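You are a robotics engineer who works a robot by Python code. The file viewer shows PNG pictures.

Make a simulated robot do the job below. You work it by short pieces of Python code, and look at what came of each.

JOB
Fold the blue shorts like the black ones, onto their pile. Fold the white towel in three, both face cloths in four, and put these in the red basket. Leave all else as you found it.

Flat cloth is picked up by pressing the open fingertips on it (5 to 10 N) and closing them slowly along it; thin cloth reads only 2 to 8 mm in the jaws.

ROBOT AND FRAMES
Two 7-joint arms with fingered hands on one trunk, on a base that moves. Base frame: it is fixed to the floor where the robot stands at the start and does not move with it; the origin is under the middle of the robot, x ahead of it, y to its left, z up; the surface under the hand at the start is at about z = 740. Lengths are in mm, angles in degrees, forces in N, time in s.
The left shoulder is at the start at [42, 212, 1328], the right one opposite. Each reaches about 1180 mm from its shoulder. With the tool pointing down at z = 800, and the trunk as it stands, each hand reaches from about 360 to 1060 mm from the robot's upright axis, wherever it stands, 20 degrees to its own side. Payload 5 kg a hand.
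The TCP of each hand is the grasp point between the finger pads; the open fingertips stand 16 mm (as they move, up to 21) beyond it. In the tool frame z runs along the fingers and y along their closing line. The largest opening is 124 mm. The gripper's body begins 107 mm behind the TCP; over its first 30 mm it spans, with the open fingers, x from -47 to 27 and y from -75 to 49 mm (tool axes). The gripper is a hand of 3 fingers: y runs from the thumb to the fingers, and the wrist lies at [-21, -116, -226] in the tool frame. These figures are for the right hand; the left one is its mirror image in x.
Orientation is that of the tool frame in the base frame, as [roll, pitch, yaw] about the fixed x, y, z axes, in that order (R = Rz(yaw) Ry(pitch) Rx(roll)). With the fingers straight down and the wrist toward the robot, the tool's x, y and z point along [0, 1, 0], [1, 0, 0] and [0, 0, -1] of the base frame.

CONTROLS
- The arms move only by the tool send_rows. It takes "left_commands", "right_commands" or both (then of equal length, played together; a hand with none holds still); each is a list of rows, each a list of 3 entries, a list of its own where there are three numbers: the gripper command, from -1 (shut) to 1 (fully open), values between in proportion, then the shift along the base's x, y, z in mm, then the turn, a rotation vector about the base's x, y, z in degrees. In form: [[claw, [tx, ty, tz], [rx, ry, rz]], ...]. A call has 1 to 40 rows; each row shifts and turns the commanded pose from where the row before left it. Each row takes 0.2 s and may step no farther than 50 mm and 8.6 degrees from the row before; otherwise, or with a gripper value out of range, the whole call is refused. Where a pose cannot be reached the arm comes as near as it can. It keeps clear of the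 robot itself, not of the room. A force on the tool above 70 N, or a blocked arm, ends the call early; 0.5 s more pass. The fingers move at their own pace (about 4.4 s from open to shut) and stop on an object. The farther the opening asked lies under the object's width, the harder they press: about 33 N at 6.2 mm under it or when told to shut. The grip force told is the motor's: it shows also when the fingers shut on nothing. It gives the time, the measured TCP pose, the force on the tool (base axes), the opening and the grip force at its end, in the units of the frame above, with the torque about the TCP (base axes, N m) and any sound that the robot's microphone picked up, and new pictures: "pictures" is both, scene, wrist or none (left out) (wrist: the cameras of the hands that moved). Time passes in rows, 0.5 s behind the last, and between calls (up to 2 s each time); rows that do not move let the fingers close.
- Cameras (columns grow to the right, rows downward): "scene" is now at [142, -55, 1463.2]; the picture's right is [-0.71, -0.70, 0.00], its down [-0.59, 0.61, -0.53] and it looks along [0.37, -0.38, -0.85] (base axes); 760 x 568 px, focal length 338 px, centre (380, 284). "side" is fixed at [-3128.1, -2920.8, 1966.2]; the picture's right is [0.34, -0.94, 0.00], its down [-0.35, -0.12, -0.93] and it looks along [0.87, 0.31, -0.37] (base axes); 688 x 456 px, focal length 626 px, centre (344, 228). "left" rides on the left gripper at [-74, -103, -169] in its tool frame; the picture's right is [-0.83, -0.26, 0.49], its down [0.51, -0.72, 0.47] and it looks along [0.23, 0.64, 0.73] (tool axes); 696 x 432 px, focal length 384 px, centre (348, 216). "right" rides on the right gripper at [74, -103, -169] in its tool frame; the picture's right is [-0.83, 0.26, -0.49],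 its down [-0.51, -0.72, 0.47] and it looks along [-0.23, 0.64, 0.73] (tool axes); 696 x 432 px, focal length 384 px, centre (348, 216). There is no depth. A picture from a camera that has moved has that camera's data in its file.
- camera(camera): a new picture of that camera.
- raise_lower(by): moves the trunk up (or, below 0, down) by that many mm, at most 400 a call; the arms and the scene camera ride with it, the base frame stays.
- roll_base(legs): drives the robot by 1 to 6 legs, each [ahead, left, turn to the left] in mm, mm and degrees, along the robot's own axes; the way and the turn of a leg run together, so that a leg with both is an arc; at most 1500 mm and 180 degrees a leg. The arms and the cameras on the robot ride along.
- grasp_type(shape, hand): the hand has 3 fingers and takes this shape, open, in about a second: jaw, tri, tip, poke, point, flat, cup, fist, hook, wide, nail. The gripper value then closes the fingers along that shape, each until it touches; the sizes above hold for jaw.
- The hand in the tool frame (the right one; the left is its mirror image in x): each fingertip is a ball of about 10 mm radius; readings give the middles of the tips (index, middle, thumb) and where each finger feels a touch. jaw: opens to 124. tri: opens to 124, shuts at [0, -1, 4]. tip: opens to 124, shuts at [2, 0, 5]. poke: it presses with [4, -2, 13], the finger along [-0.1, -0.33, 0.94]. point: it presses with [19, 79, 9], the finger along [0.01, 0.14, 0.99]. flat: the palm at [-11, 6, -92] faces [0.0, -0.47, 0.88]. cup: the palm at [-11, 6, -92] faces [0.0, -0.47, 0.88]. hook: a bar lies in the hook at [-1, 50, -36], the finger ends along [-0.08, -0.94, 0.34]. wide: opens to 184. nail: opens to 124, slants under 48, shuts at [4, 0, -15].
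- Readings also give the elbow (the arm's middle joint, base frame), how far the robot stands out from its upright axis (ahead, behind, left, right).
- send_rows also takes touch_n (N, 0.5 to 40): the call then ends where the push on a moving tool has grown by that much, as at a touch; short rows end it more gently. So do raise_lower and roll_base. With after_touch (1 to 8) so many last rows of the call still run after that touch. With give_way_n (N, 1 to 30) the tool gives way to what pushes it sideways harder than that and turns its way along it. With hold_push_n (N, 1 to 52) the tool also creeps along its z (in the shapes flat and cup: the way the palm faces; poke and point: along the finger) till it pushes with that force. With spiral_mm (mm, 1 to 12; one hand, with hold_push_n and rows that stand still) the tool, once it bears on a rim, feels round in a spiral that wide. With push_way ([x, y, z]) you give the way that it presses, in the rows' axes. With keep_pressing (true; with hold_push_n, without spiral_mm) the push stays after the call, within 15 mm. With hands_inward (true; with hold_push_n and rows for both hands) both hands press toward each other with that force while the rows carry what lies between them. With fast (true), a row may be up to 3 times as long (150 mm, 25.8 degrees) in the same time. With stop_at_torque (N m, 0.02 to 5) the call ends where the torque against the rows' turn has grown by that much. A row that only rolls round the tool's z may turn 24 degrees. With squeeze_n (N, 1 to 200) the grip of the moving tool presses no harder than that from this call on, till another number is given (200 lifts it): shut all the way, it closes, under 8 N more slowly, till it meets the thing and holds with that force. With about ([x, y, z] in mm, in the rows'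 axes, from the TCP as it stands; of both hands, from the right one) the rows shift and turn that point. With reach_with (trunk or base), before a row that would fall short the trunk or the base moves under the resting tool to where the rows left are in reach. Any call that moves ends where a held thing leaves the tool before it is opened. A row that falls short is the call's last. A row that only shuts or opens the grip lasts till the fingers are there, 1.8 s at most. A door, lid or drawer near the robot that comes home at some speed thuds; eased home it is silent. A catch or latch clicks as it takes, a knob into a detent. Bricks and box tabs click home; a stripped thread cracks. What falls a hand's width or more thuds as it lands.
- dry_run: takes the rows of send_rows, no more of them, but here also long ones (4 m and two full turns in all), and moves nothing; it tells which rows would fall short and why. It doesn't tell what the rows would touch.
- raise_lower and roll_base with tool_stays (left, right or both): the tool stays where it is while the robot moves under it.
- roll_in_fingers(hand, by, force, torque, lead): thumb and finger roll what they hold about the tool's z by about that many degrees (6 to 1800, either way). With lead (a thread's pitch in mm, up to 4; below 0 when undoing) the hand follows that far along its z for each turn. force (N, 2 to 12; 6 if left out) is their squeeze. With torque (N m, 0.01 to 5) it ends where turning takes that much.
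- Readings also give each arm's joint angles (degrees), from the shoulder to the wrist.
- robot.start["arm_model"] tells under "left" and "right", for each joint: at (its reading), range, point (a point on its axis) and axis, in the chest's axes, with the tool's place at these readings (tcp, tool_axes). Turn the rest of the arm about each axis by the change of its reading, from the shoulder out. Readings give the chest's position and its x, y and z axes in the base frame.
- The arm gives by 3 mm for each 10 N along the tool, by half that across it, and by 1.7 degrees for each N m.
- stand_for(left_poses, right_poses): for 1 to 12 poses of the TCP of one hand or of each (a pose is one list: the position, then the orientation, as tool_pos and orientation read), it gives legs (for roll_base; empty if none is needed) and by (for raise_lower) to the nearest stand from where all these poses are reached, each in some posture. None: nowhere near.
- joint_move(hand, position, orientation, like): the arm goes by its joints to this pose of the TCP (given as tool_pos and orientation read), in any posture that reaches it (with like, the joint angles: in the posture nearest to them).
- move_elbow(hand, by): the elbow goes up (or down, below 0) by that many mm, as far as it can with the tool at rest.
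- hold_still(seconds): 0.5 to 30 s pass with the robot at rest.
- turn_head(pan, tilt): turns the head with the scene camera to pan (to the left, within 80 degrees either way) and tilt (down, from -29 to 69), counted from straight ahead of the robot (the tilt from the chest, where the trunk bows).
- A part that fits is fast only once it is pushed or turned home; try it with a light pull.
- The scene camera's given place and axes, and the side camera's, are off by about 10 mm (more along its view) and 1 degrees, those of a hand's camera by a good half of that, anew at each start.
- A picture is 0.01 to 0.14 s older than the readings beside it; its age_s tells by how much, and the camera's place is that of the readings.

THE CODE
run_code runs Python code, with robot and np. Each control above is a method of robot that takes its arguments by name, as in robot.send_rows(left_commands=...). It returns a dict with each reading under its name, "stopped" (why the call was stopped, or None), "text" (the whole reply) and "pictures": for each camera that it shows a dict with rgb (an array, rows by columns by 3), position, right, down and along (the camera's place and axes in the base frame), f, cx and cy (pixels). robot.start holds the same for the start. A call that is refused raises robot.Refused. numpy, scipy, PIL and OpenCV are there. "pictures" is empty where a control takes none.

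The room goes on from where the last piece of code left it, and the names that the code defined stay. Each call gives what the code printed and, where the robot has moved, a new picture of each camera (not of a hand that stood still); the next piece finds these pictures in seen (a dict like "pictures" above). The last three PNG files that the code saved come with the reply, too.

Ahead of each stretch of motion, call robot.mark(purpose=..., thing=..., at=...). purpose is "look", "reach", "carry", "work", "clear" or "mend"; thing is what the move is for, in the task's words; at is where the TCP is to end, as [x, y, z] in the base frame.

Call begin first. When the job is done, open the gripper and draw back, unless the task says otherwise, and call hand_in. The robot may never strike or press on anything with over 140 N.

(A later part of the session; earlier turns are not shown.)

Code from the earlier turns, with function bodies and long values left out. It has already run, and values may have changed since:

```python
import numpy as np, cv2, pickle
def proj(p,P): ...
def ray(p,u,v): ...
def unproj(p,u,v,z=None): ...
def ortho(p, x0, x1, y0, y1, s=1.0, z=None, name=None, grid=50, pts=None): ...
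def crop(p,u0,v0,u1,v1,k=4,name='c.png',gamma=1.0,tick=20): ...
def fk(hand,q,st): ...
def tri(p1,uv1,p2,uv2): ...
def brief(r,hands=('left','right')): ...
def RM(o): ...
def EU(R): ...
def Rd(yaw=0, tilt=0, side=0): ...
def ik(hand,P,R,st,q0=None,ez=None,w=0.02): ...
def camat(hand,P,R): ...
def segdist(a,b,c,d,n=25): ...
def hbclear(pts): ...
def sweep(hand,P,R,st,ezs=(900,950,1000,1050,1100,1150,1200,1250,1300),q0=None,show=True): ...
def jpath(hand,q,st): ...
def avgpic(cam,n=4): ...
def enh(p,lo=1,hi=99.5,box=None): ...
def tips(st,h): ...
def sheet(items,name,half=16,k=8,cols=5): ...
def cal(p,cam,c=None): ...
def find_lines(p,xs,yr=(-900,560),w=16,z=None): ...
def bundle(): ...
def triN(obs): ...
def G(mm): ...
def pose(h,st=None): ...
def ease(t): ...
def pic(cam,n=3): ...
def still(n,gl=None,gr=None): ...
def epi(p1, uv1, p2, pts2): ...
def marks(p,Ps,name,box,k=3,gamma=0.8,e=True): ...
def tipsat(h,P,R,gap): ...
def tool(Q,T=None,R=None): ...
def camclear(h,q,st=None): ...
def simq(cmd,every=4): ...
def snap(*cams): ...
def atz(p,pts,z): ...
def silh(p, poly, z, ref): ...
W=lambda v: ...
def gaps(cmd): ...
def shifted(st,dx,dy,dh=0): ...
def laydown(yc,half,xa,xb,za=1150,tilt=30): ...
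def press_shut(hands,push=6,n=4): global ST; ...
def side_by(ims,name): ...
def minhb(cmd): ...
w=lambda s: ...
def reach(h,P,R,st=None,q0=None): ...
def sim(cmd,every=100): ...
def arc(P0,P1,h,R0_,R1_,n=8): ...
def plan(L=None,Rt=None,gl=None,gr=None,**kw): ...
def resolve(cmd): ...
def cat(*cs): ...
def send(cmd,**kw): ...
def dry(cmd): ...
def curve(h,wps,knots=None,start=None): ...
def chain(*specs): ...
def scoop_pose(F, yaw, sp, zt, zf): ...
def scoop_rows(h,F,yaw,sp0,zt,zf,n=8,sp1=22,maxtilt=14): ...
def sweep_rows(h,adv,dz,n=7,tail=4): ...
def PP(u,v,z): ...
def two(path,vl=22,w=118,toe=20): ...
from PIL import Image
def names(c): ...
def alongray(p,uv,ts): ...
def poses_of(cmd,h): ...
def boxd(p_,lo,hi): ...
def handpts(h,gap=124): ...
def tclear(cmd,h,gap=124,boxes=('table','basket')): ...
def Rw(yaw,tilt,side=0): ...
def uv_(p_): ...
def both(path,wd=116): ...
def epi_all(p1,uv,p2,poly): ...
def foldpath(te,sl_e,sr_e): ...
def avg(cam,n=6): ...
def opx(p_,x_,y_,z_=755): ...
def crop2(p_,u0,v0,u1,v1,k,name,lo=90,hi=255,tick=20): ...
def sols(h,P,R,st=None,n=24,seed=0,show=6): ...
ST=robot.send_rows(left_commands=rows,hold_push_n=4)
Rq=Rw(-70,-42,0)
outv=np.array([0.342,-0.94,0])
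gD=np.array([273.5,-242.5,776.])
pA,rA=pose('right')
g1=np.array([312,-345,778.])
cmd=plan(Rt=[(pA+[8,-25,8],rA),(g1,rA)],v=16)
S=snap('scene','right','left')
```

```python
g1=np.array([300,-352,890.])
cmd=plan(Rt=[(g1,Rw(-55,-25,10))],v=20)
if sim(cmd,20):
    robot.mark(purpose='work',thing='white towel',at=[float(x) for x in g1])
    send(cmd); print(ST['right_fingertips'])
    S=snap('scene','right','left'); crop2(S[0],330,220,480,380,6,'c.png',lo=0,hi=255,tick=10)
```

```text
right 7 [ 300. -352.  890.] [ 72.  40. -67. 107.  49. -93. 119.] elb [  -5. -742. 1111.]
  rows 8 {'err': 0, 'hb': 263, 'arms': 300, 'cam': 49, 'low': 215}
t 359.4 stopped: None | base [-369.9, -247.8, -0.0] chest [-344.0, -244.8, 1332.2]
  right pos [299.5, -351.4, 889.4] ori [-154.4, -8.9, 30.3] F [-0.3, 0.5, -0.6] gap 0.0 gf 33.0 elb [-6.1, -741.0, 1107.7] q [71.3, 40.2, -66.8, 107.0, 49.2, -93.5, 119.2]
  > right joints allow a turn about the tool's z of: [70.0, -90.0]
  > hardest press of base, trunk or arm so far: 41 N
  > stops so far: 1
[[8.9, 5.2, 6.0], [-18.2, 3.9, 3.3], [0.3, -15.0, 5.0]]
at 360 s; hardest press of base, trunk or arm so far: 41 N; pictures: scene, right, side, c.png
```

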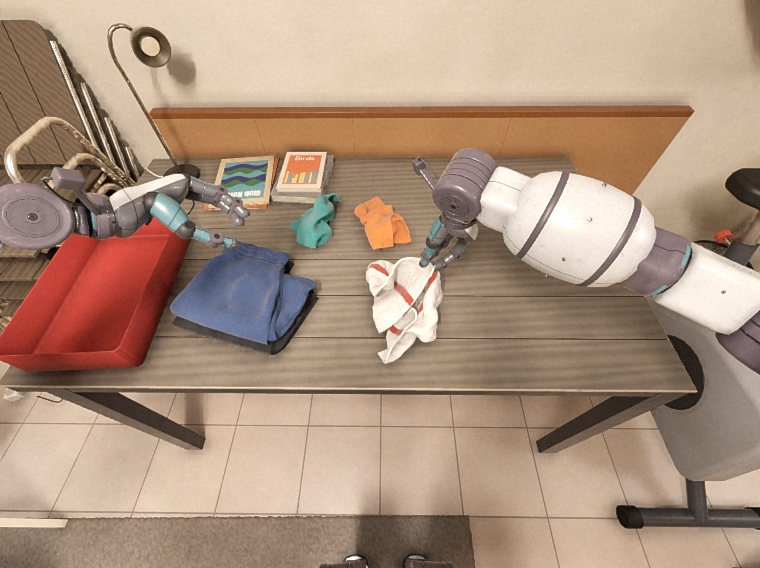

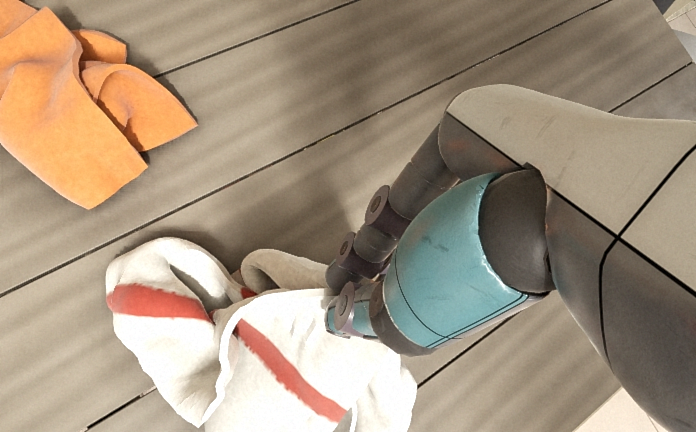

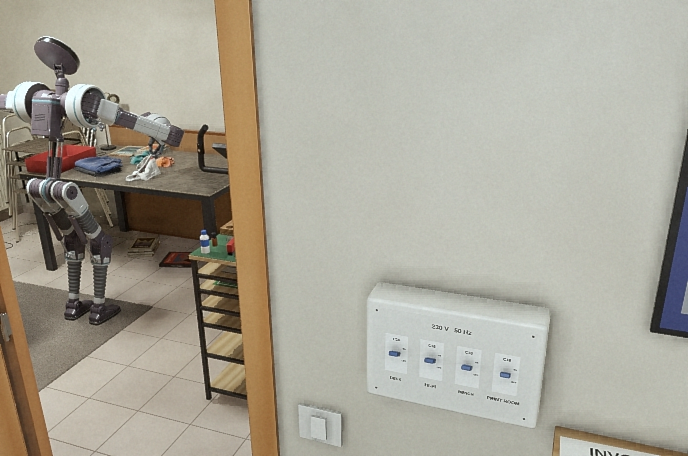

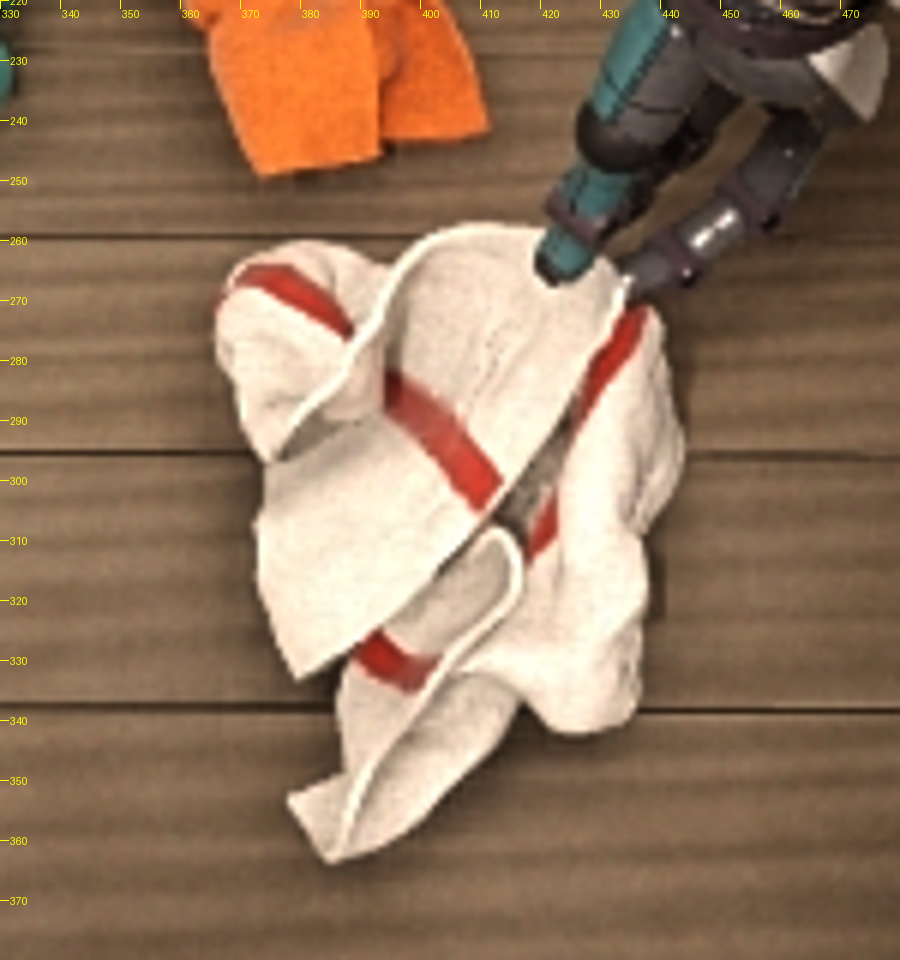

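```python
g1=np.array([280,-320,1170.])
cmd=plan(Rt=[((292,-340,1020),Rw(-32,-5,20)),(g1,Rw(-12,15,32))],v=26)
if sim(cmd,5):
    robot.mark(purpose='work',thing='white towel',at=[float(x) for x in g1])
    send(cmd); print(ST['right_fingertips'])
    S=snap('scene','right','left'); crop2(S[0],330,110,500,380,4,'c.png',lo=0,hi=255,tick=10)
```

```text
right 4 [ 296. -346.  954.] [ 75.  43. -68. 116.  43. -93. 114.] elb [  -6. -760. 1136.]
   right 9 [ 288. -334. 1069.] [ 80.  49. -67. 128.  35. -85. 105.] elb [ -19. -796. 1180.]
   right 14 [ 280. -320. 1167.] [ 82.  55. -63. 134.  32. -72.  97.] elb [ -44. -828. 1210.]
   right 15 [ 280. -320. 1170.] [ 82.  55. -63. 135.  32. -71.  97.] elb [ -45. -829. 1211.]
  rows 16 {'err': 0, 'hb': 172, 'arms': 289, 'cam': 22, 'low': 300}
t 363.9 stopped: None | base [-369.9, -247.9, -0.0] chest [-344.0, -244.8, 1332.4]
  right pos [280.2, -320.0, 1170.2] ori [162.6, -30.5, 87.3] F [-0.1, 0.5, -0.7] gap 0.0 gf 32.9 elb [-45.0, -828.9, 1216.2] q [83.2, 54.8, -64.1, 134.4, 32.7, -71.0, 97.0]
  > right joints allow a turn about the tool's z of: [80.0, -60.0]
  > hardest press of base, trunk or arm so far: 41 N
  > stops so far: 1
[[8.9, 5.9, 6.0], [-14.6, 2.7, 3.8], [1.9, -14.6, 4.9]]
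at 364 s; hardest press of base, trunk or arm so far: 41 N; pictures: scene, right, side, c.png
```

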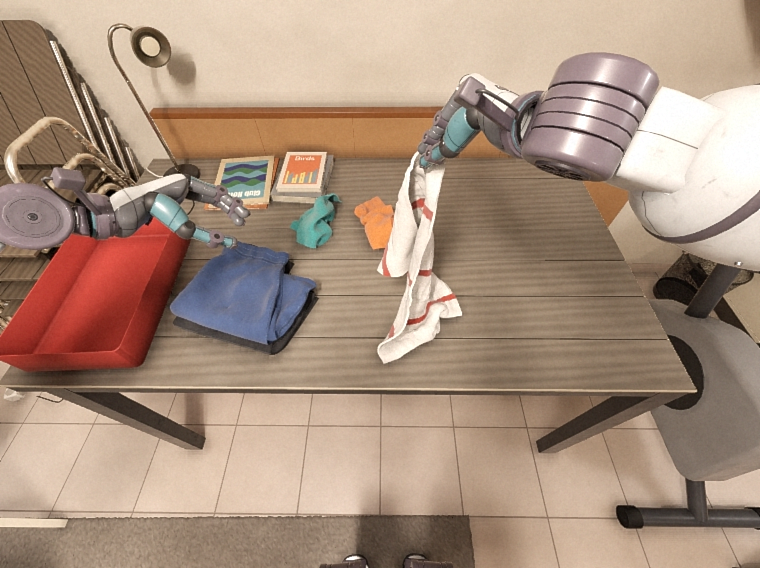

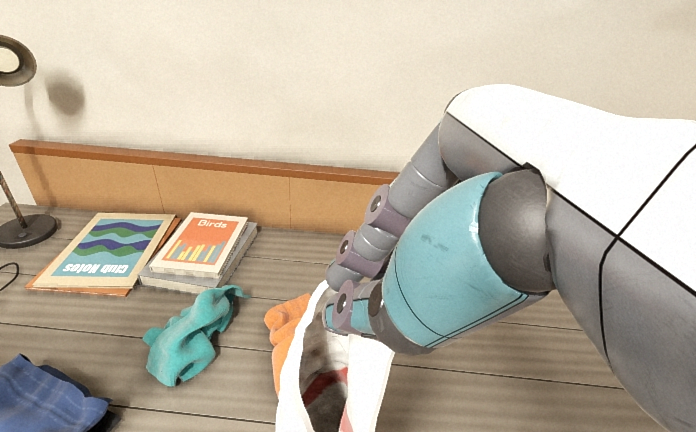

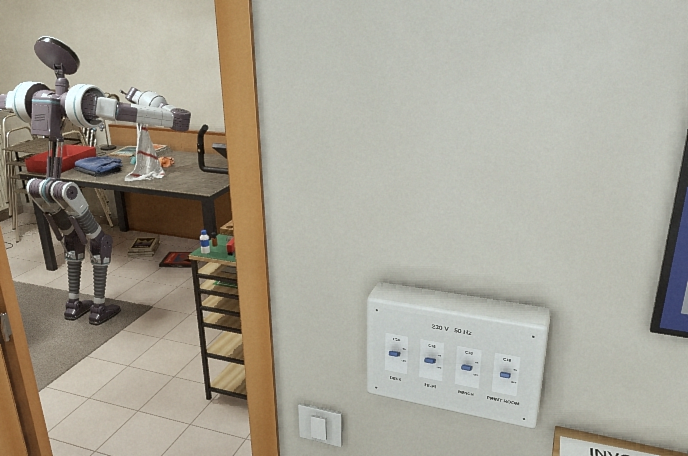

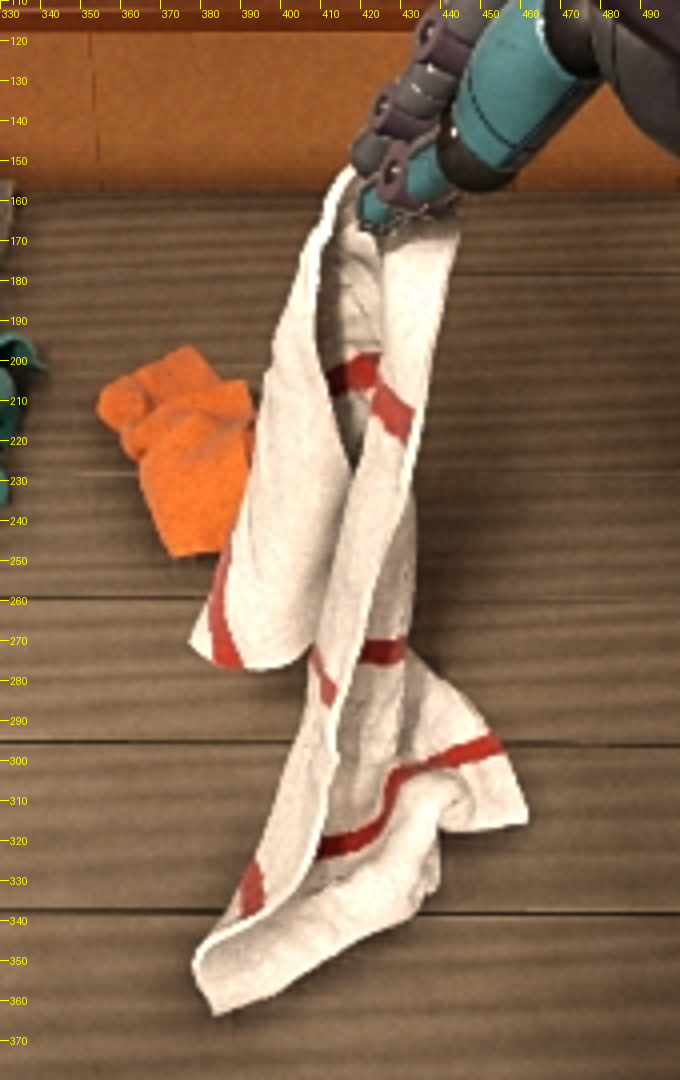

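```python
ll=pic('left',6); ss=pic('scene',8)
Image.fromarray(ll['rgb']).resize((1392,864),Image.LANCZOS).save('l.png')
sd=robot.camera(camera='side')['pictures']['side']; crop(sd,110,110,190,195,k=10,name='s.png',tick=10)
crop2(ss,365,200,455,320,8,'c.png',lo=60,hi=255,tick=10)
```

```text
at 365 s; hardest press of base, trunk or arm so far: 41 N; pictures: l.png, s.png, c.png
```

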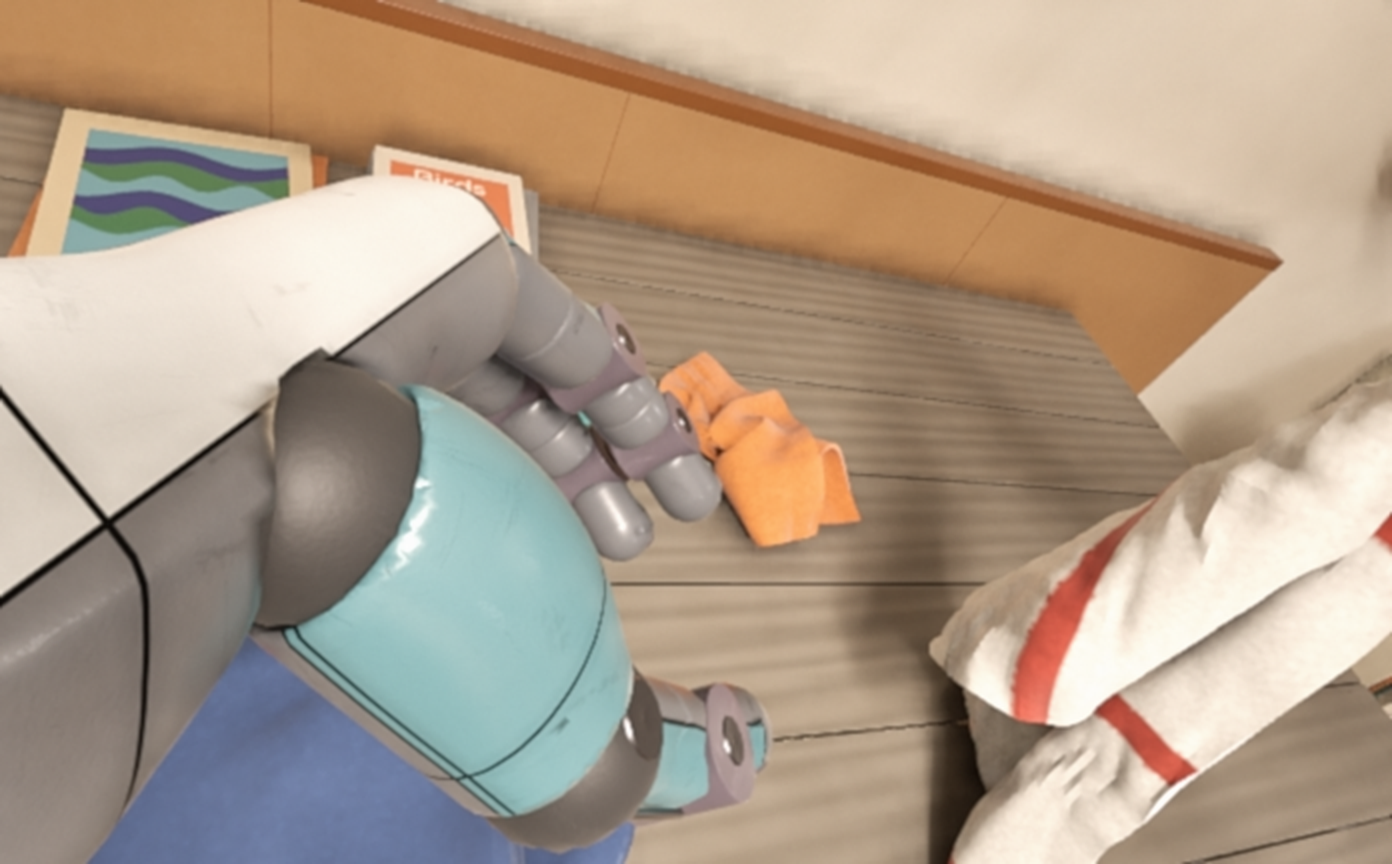

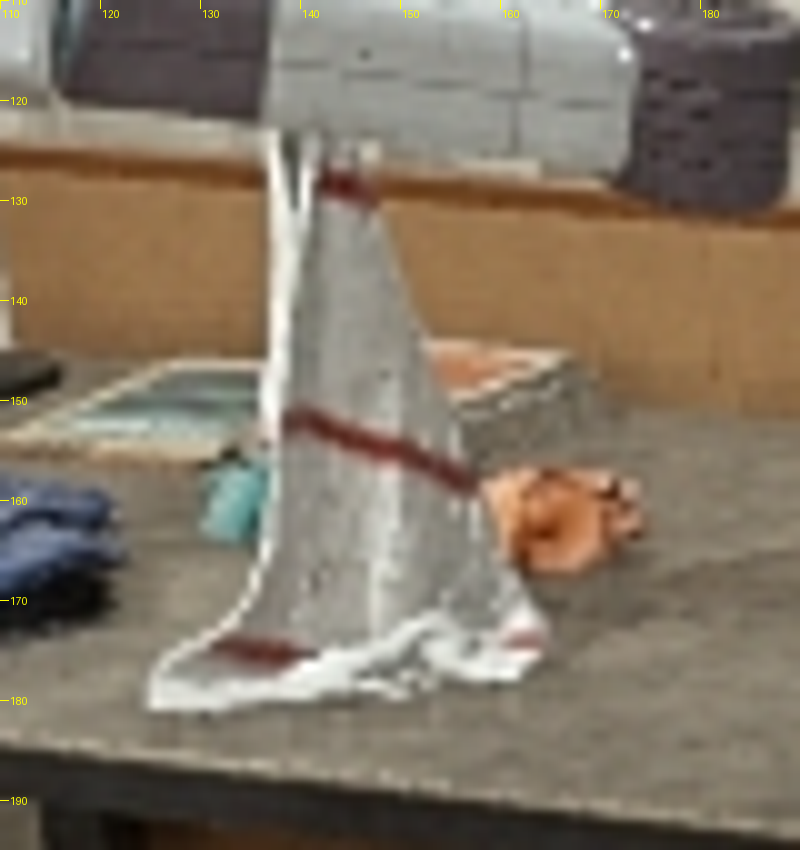

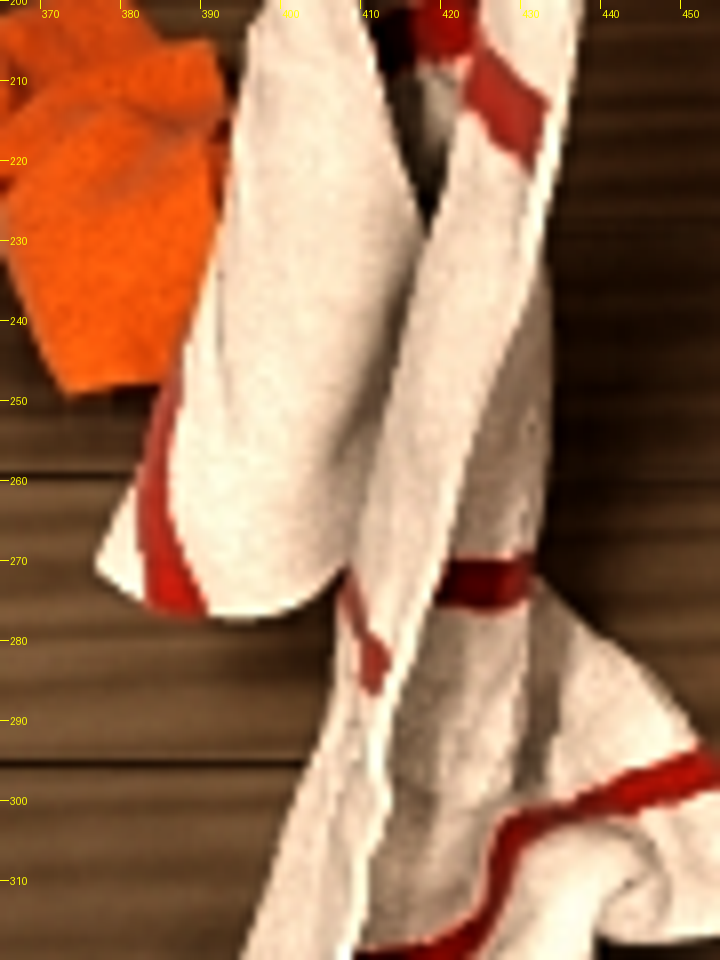

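```python
g1=np.array([315,-225,1200.])
cmd=plan(Rt=[(g1,Rw(-42,5,14))],L=[((235,-10,960),Rw(0,-3,-58))],v=18)
if sim(cmd,20):
    robot.mark(purpose='work',thing='white towel',at=[float(x) for x in g1])
    send(cmd)
    S=snap('scene','right','left'); crop2(S[0],300,110,470,380,4,'c.png',lo=0,hi=255,tick=10)
```

```text
left 7 [235. -10. 960.] [ 64.  77. -75. 113. 124. -11.  14.] elb [-214.  425. 1235.]
   right 7 [ 315. -225. 1200.] [ 107.   25.  -79.  114.   50. -114.  122.] elb [ 124. -626. 1324.]
  rows 8 {'err': 0, 'hb': 181, 'arms': 275, 'cam': 26, 'low': 271}
t 366.9 stopped: None | base [-370.0, -247.9, -0.0] chest [-344.0, -245.1, 1332.2]
  left pos [234.5, -9.7, 959.4] ori [-174.2, 57.5, 94.9] F [-0.4, 1.3, 0.3] gap 47.0 gf 0.1 elb [-211.1, 425.0, 1241.0] q [67.7, 77.0, -78.5, 113.5, 124.7, -10.8, 13.0]
  right pos [315.2, -225.6, 1199.7] ori [174.5, -13.8, 49.2] F [0.0, 0.2, -0.8] gap 0.0 gf 32.5 elb [123.9, -623.9, 1318.9] q [105.9, 24.5, -78.5, 113.9, 48.8, -115.3, 121.3]
  > left joints allow a turn about the tool's z of: [0.0, 0.0]
  > right joints allow a turn about the tool's z of: [50.0, -290.0]
  > hardest press of base, trunk or arm so far: 41 N
  > stops so far: 1
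at 367 s; hardest press of base, trunk or arm so far: 41 N; pictures: scene, right, left, side, c.png
```

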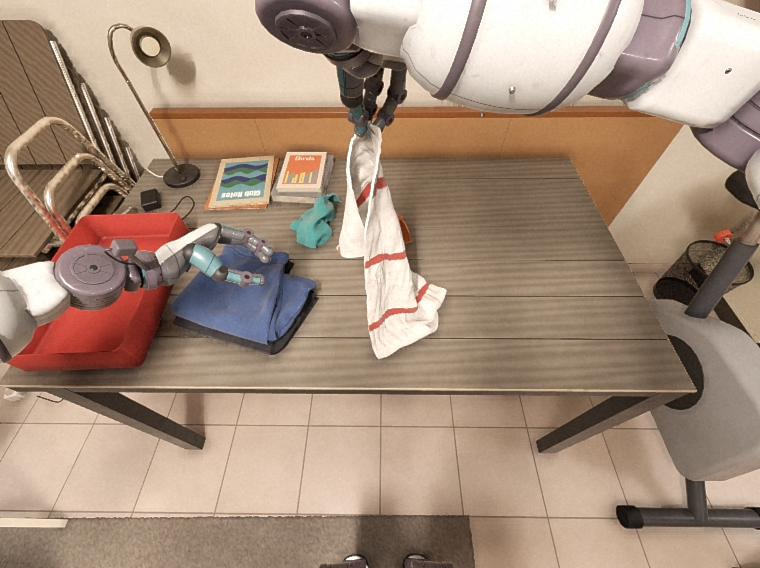

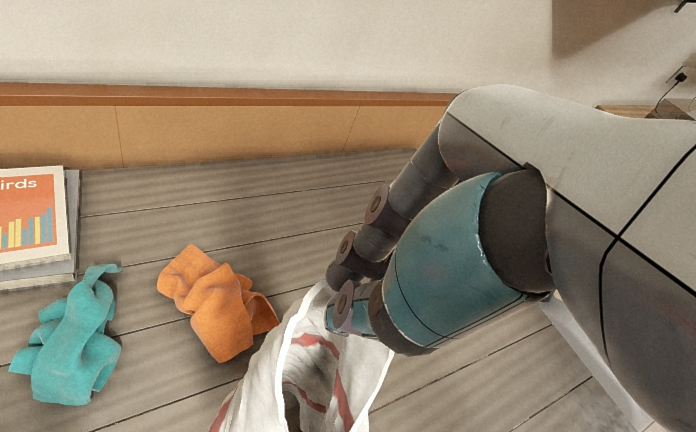

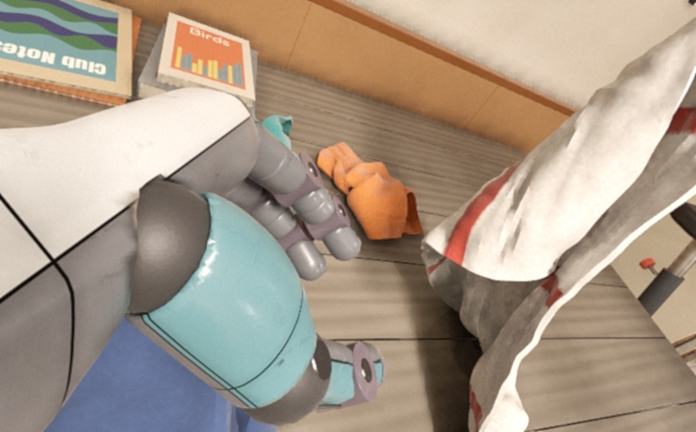

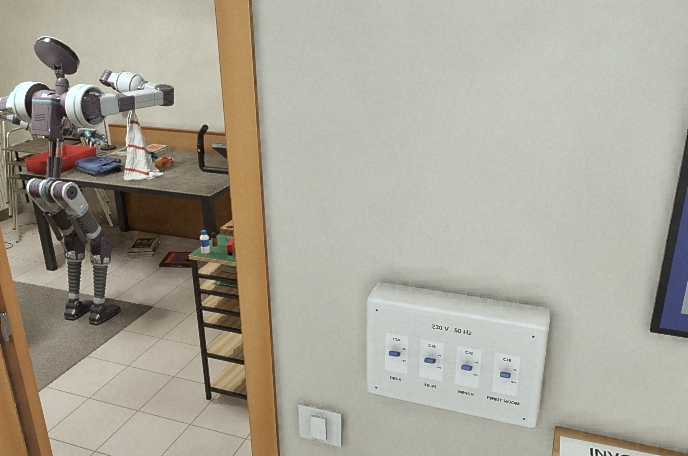

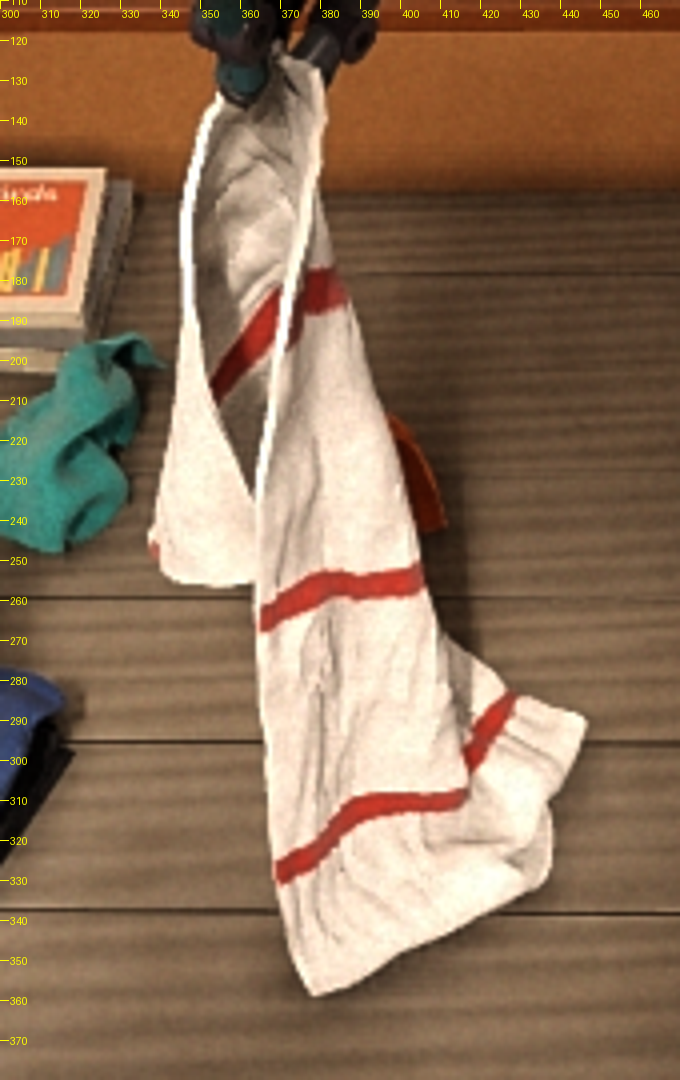

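```python
ss=pic('scene',8)
ortho(ss,80,400,-480,-160,s=2.8,z=744,name='o.png')
print(np.round(unproj(ss,378,358.5,743)),np.round(unproj(ss,446.5,290,743)))
sols('left',(165,-255,757),Rw(-28,0,0),show=3)
sols('right',(295,-385,757),Rw(100,0,0),show=3)
```

```text
[ 130. -234.  743.] [ 319. -415.  743.]
27 left [ 165. -255.  757.] [ 48.  36. -68. 117.  16. -66.  46.] err 0.0 0.0 elb [-107.  223.  984.] wr [  73. -182.  983.] cam 88 hb 827
27 left [ 165. -255.  757.] [ 26.  22. -40. 117.  11. -72.  19.] err 0.0 0.0 elb [-230.  126.  884.] wr [  73. -182.  983.] cam 81 hb 827
27 left [ 165. -255.  757.] [ 34.  29. -50. 117.  14. -70.  30.] err 0.0 0.0 elb [-182.  175.  919.] wr [  73. -182.  983.] cam 96 hb 827
59 right [ 295. -385.  757.] [ 78.  42. -86.  81. -72.  56. 104.] err 0.0 0.0 elb [   6. -748. 1137.] wr [ 336. -495.  982.] cam 52 hb 261
59 right [ 295. -385.  757.] [ 77.  41. -85.  81. -73.  56. 105.] err 0.0 0.0 elb [   5. -747. 1134.] wr [ 336. -495.  982.] cam 52 hb 261
57 right [ 295. -385.  757.] [ 75.  41. -81.  81. 105. -58. -75.] err 0.0 0.0 elb [-1.000e+00 -7.460e+02  1.123e+03] wr [ 336. -495.  982.] cam 51 hb 260
at 368 s; hardest press of base, trunk or arm so far: 41 N; pictures: o.png
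```

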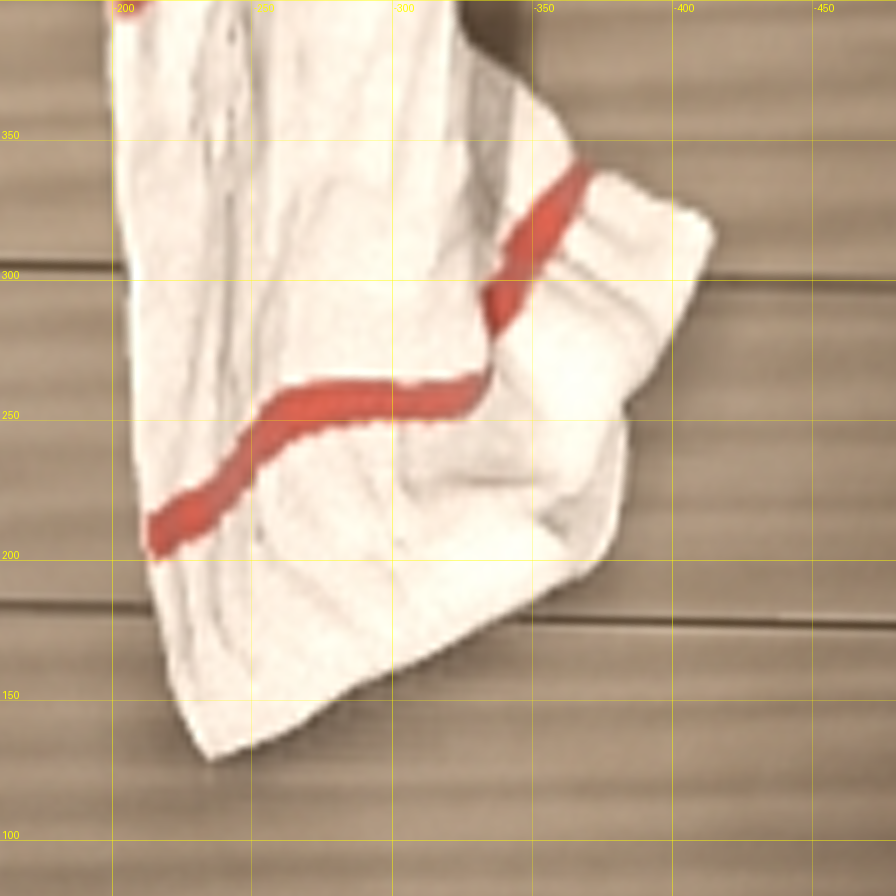

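```python
g1=np.array([415,-200,825.])
cmd=plan(Rt=[((365,-205,1030),Rw(-22,5,16)),(g1,Rw(0,0,18))],L=[((200,-70,930),Rw(-10,-4,-38)),((150,-150,880),Rw(-22,0,-14))],gl=G(56),v=32)
if sim(cmd,4):
    robot.mark(purpose='work',thing='white towel',at=[float(x) for x in g1])
    send(cmd)
    S=snap('scene','right','left'); ortho(S[0],60,500,-480,-80,s=2.0,z=744,name='o.png')
```

```text
left 3 [224. -29. 951.] [ 78.  76. -89. 116.  99. -13.  35.] elb [-193.  422. 1252.]
   right 3 [ 332. -217. 1145.] [ 103.   26.  -82.  114.   44. -106.  118.] elb [ 118. -637. 1295.]
   left 7 [199. -71. 929.] [ 80.  72. -88. 121.  68. -26.  57.] elb [-161.  409. 1241.]
   right 7 [ 365. -205. 1029.] [ 96.  29. -88. 110.  35. -85. 109.] elb [ 100. -661. 1240.]
   left 11 [ 172. -116.  903.] [ 77.  66. -87. 126.  46. -38.  65.] elb [-127.  389. 1213.]
   right 11 [ 395. -201.  911.] [ 90.  30. -93.  99.  33. -64.  98.] elb [  85. -666. 1192.]
   left 15 [ 151. -149.  881.] [ 76.  60. -89. 129.  35. -48.  66.] elb [ -96.  365. 1187.]
   right 15 [ 414. -200.  829.] [ 87.  28. -95.  89.  35. -48.  88.] elb [  81. -654. 1165.]
   left 16 [ 150. -150.  880.] [ 76.  60. -89. 129.  35. -49.  66.] elb [ -95.  364. 1186.]
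   right 16 [ 415. -200.  825.] [ 86.  28. -96.  88.  35. -47.  88.] elb [  81. -653. 1164.]
  rows 17 {'err': 0, 'hb': 366, 'arms': 108, 'cam': 11, 'low': 237}
t 372.2 stopped: None | base [-369.9, -247.9, -0.0] chest [-344.0, -244.7, 1332.2]
  left pos [150.6, -150.4, 880.3] ori [-180.0, 14.4, 67.7] F [-0.1, 0.4, 0.4] gap 54.0 gf 0.0 elb [-84.9, 363.9, 1203.9] q [81.3, 60.2, -94.6, 129.2, 34.2, -46.4, 69.0]
  right pos [415.1, -199.7, 824.9] ori [-180.0, -18.1, 90.2] F [-0.3, 0.1, 0.1] gap 0.0 gf 32.8 elb [88.0, -651.1, 1179.9] q [89.1, 28.1, -99.4, 88.4, 36.0, -45.8, 90.6]
  > left joints allow a turn about the tool's z of: [30.0, -110.0]
  > right joints allow a turn about the tool's z of: [140.0, -170.0]
  > hardest press of base, trunk or arm so far: 41 N
  > stops so far: 1
at 372 s; hardest press of base, trunk or arm so far: 41 N; pictures: scene, right, left, side, o.png
```

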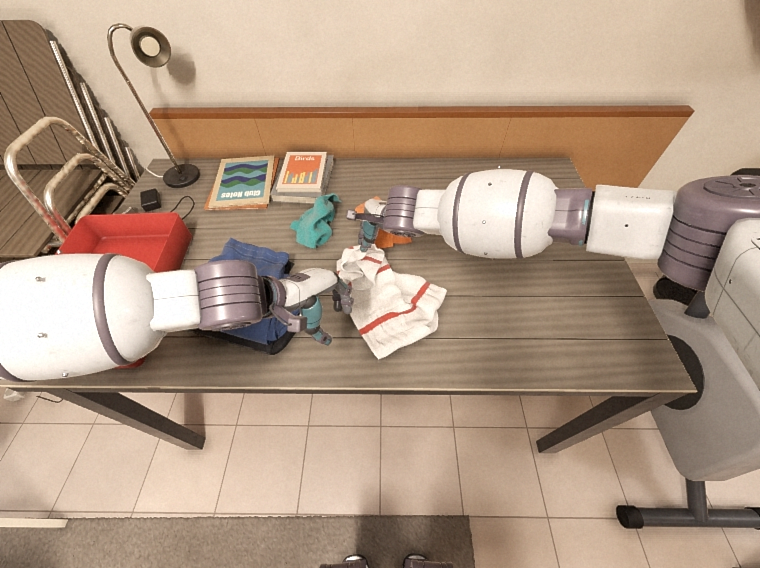

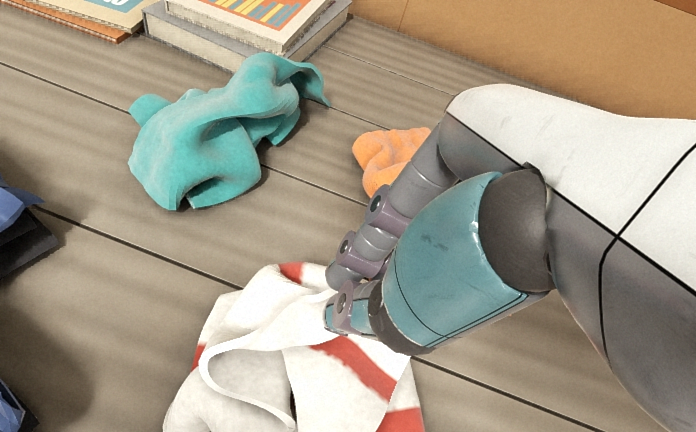

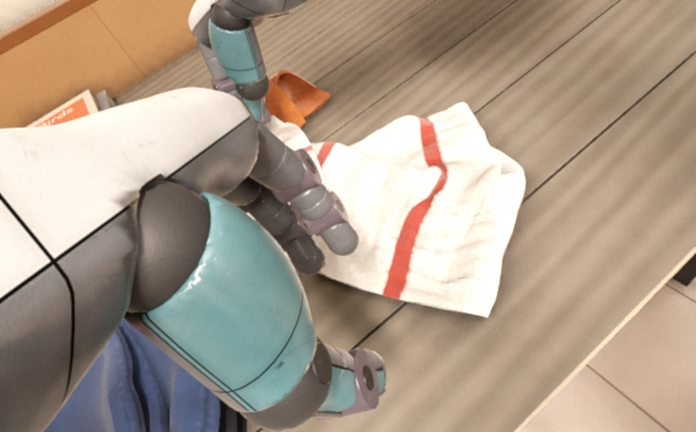

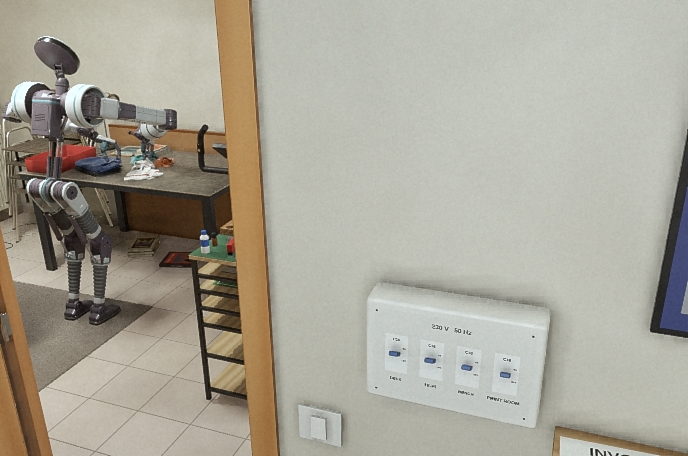

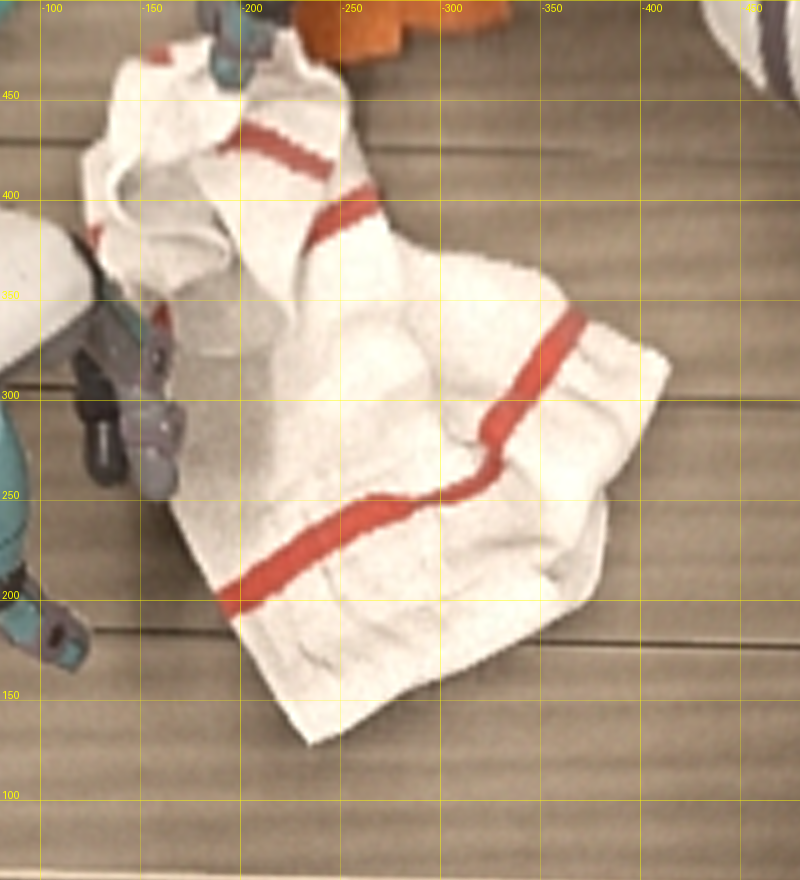

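```python
print(triN([(S[0],opx(S[0],128,-235,744)),(S[2],(488.5,317))]),triN([(S[0],opx(S[0],318,-415,744)),(S[2],(465,102))]))
def dirv(a): return np.array([np.cos(np.radians(a)),np.sin(np.radians(a)),0.])
E1=np.array([129,-235.,0]); E2=np.array([318,-415.,0])
tL=E1+43*dirv(-14); tR=E2+43*dirv(109)
pR,rR=pose('right'); pL,rL=pose('left')
cmd=chain(dict(Rt=[(pR+[0,0,2],rR)],L=[(pL+[0,-2,0],rL)],gr=G(46),gl=G(46),v=1,tail=2),
 dict(Rt=[(pR+[-4,-25,35],Rw(10,0,16)),((350,-320,870),Rw(62,0,6)),(tR+[0,-2,800],Rw(105,0,0))],L=[((163,-215,850),Rw(-17,0,-6)),(tL+[0,0,800],Rw(-14,0,0))],v=30))
if sim(cmd,5):
    robot.mark(purpose='reach',thing='white towel',at=[float(tR[0]),float(tR[1]),757])
    send(cmd)
    S=snap('scene','right','left')
```

```text
(array([ 122.9, -234.9,  754.8]), [[-0.1, 0.2], [-0.2, -0.5]]) (array([ 302.7, -409.5,  766.4]), [[-0.0, -0.1], [0.3, 0.2]])
   left 4 [ 151. -153.  880.] [ 81.  60. -95. 129.  34. -47.  69.] elb [ -82.  362. 1202.]
   right 4 [ 415. -202.  830.] [  90.   28. -100.   89.   37.  -45.   90.] elb [  89. -654. 1185.]
   left 9 [ 157. -185.  869.] [ 80.  53. -94. 129.  29. -56.  75.] elb [ -48.  330. 1178.]
   right 9 [ 396. -259.  866.] [ 100.   35. -110.   91.   62.  -29.   51.] elb [  82. -702. 1260.]
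   left 14 [ 164. -220.  845.] [ 78.  45. -95. 126.  23. -66.  79.] elb [ -11.  282. 1147.]
   right 14 [ 348. -322.  870.] [  97.   41. -103.   90.  102.  -36.  -23.] elb [  50. -746. 1249.]
   left 19 [ 170. -242.  809.] [ 76.  39. -96. 122.  18. -72.  81.] elb [   9.  242. 1118.]
   right 19 [ 311. -368.  817.] [ 89.  41. -96.  83. 115. -53. -72.] elb [  34. -747. 1197.]
   left 22 [ 171. -245.  800.] [ 76.  38. -97. 121.  18. -73.  82.] elb [  12.  235. 1113.]
   right 22 [ 304. -376.  800.] [ 87.  41. -95.  82. 116. -56. -80.] elb [  35. -742. 1188.]
  rows 23 {'err': 0, 'hb': 269, 'arms': 97, 'cam': 37, 'low': 229}
t 377.2 stopped: None | base [-369.9, -247.8, -0.0] chest [-343.8, -244.7, 1331.7]
  left pos [170.4, -245.5, 800.3] ori [179.7, -0.1, 76.0] F [-0.2, 0.1, 0.0] gap 44.8 gf 0.1 elb [10.0, 234.8, 1110.1] q [75.5, 38.3, -96.3, 121.1, 17.1, -73.2, 81.3]
  right pos [303.6, -376.5, 800.6] ori [179.9, -0.1, -164.9] F [-0.3, 0.3, -0.1] gap 46.2 gf 0.1 elb [39.8, -740.8, 1200.9] q [89.8, 40.6, -99.3, 81.6, 118.9, -54.8, -80.8]
  > left joints allow a turn about the tool's z of: [70.0, -90.0]
  > right joints allow a turn about the tool's z of: [40.0, -120.0]
  > hardest press of base, trunk or arm so far: 41 N
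  > stops so far: 1
at 377 s; hardest press of base, trunk or arm so far: 41 N; pictures: scene, right, left, side
```

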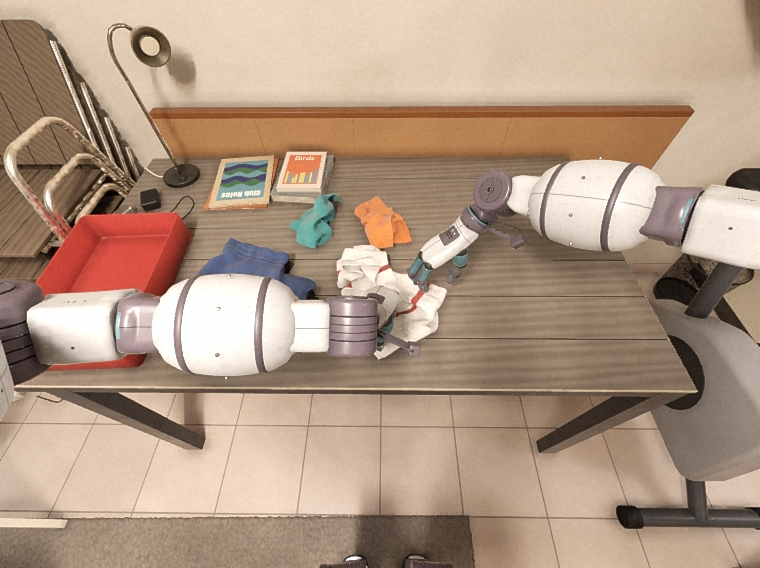

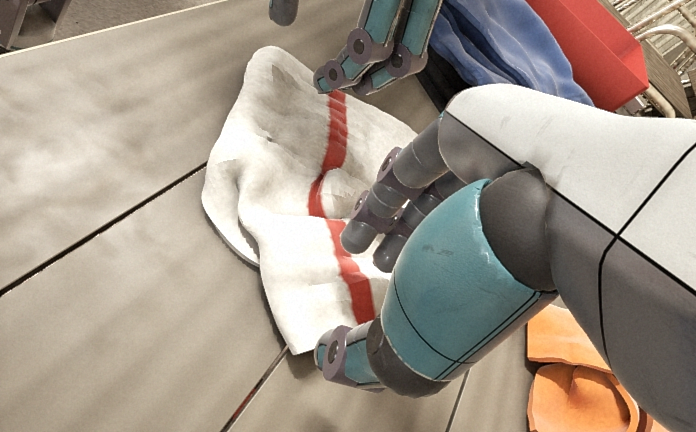

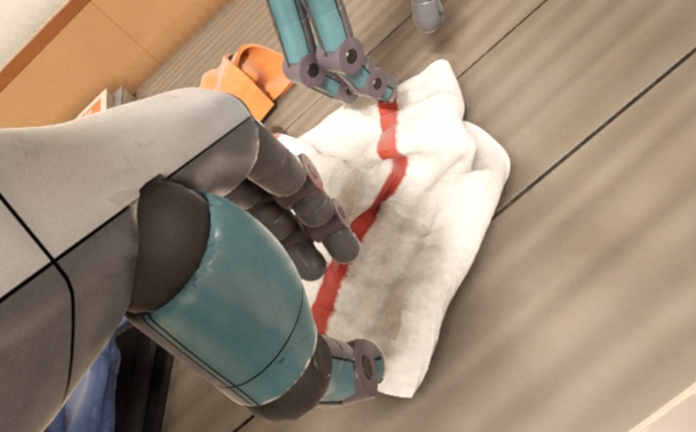

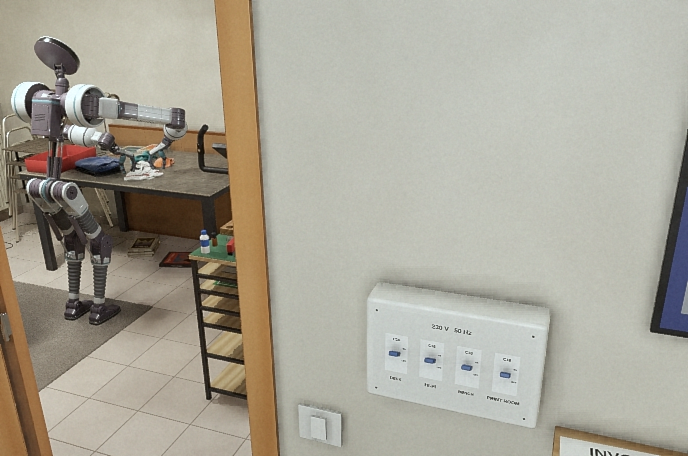

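```python
print('E1',triN([(S[2],(412,398)),(S[0],(378.5,358.5))]),triN([(S[2],(412,398)),(S[1],(266,46))]))
print('E2',triN([(S[2],(443,59)),(S[1],(294,355)),(S[0],(446.5,290))]))
print('stripe at E2',triN([(S[2],(390,110)),(S[1],(362,300))]))
crop2(S[1],190,170,410,400,4,'r.png',lo=40,hi=255)
crop2(S[2],300,40,520,410,3,'l.png',lo=40,hi=255)
```

```text
E1 (array([ 124.7, -235.6,  751.4]), [[-3.3, -2.0], [0.3, 0.8]]) (array([ 124.2, -235. ,  760.8]), [[-10.4, -2.8], [-6.7, -0.1]])
E2 (array([ 302.5, -411.2,  764.5]), [[0.8, 1.1], [5.1, -1.1], [0.8, 0.4]])
stripe at E2 (array([ 315.9, -353.8,  756.3]), [[-3.5, -0.8], [-4.7, 0.8]])
at 377 s; hardest press of base, trunk or arm so far: 41 N; pictures: r.png, l.png
```

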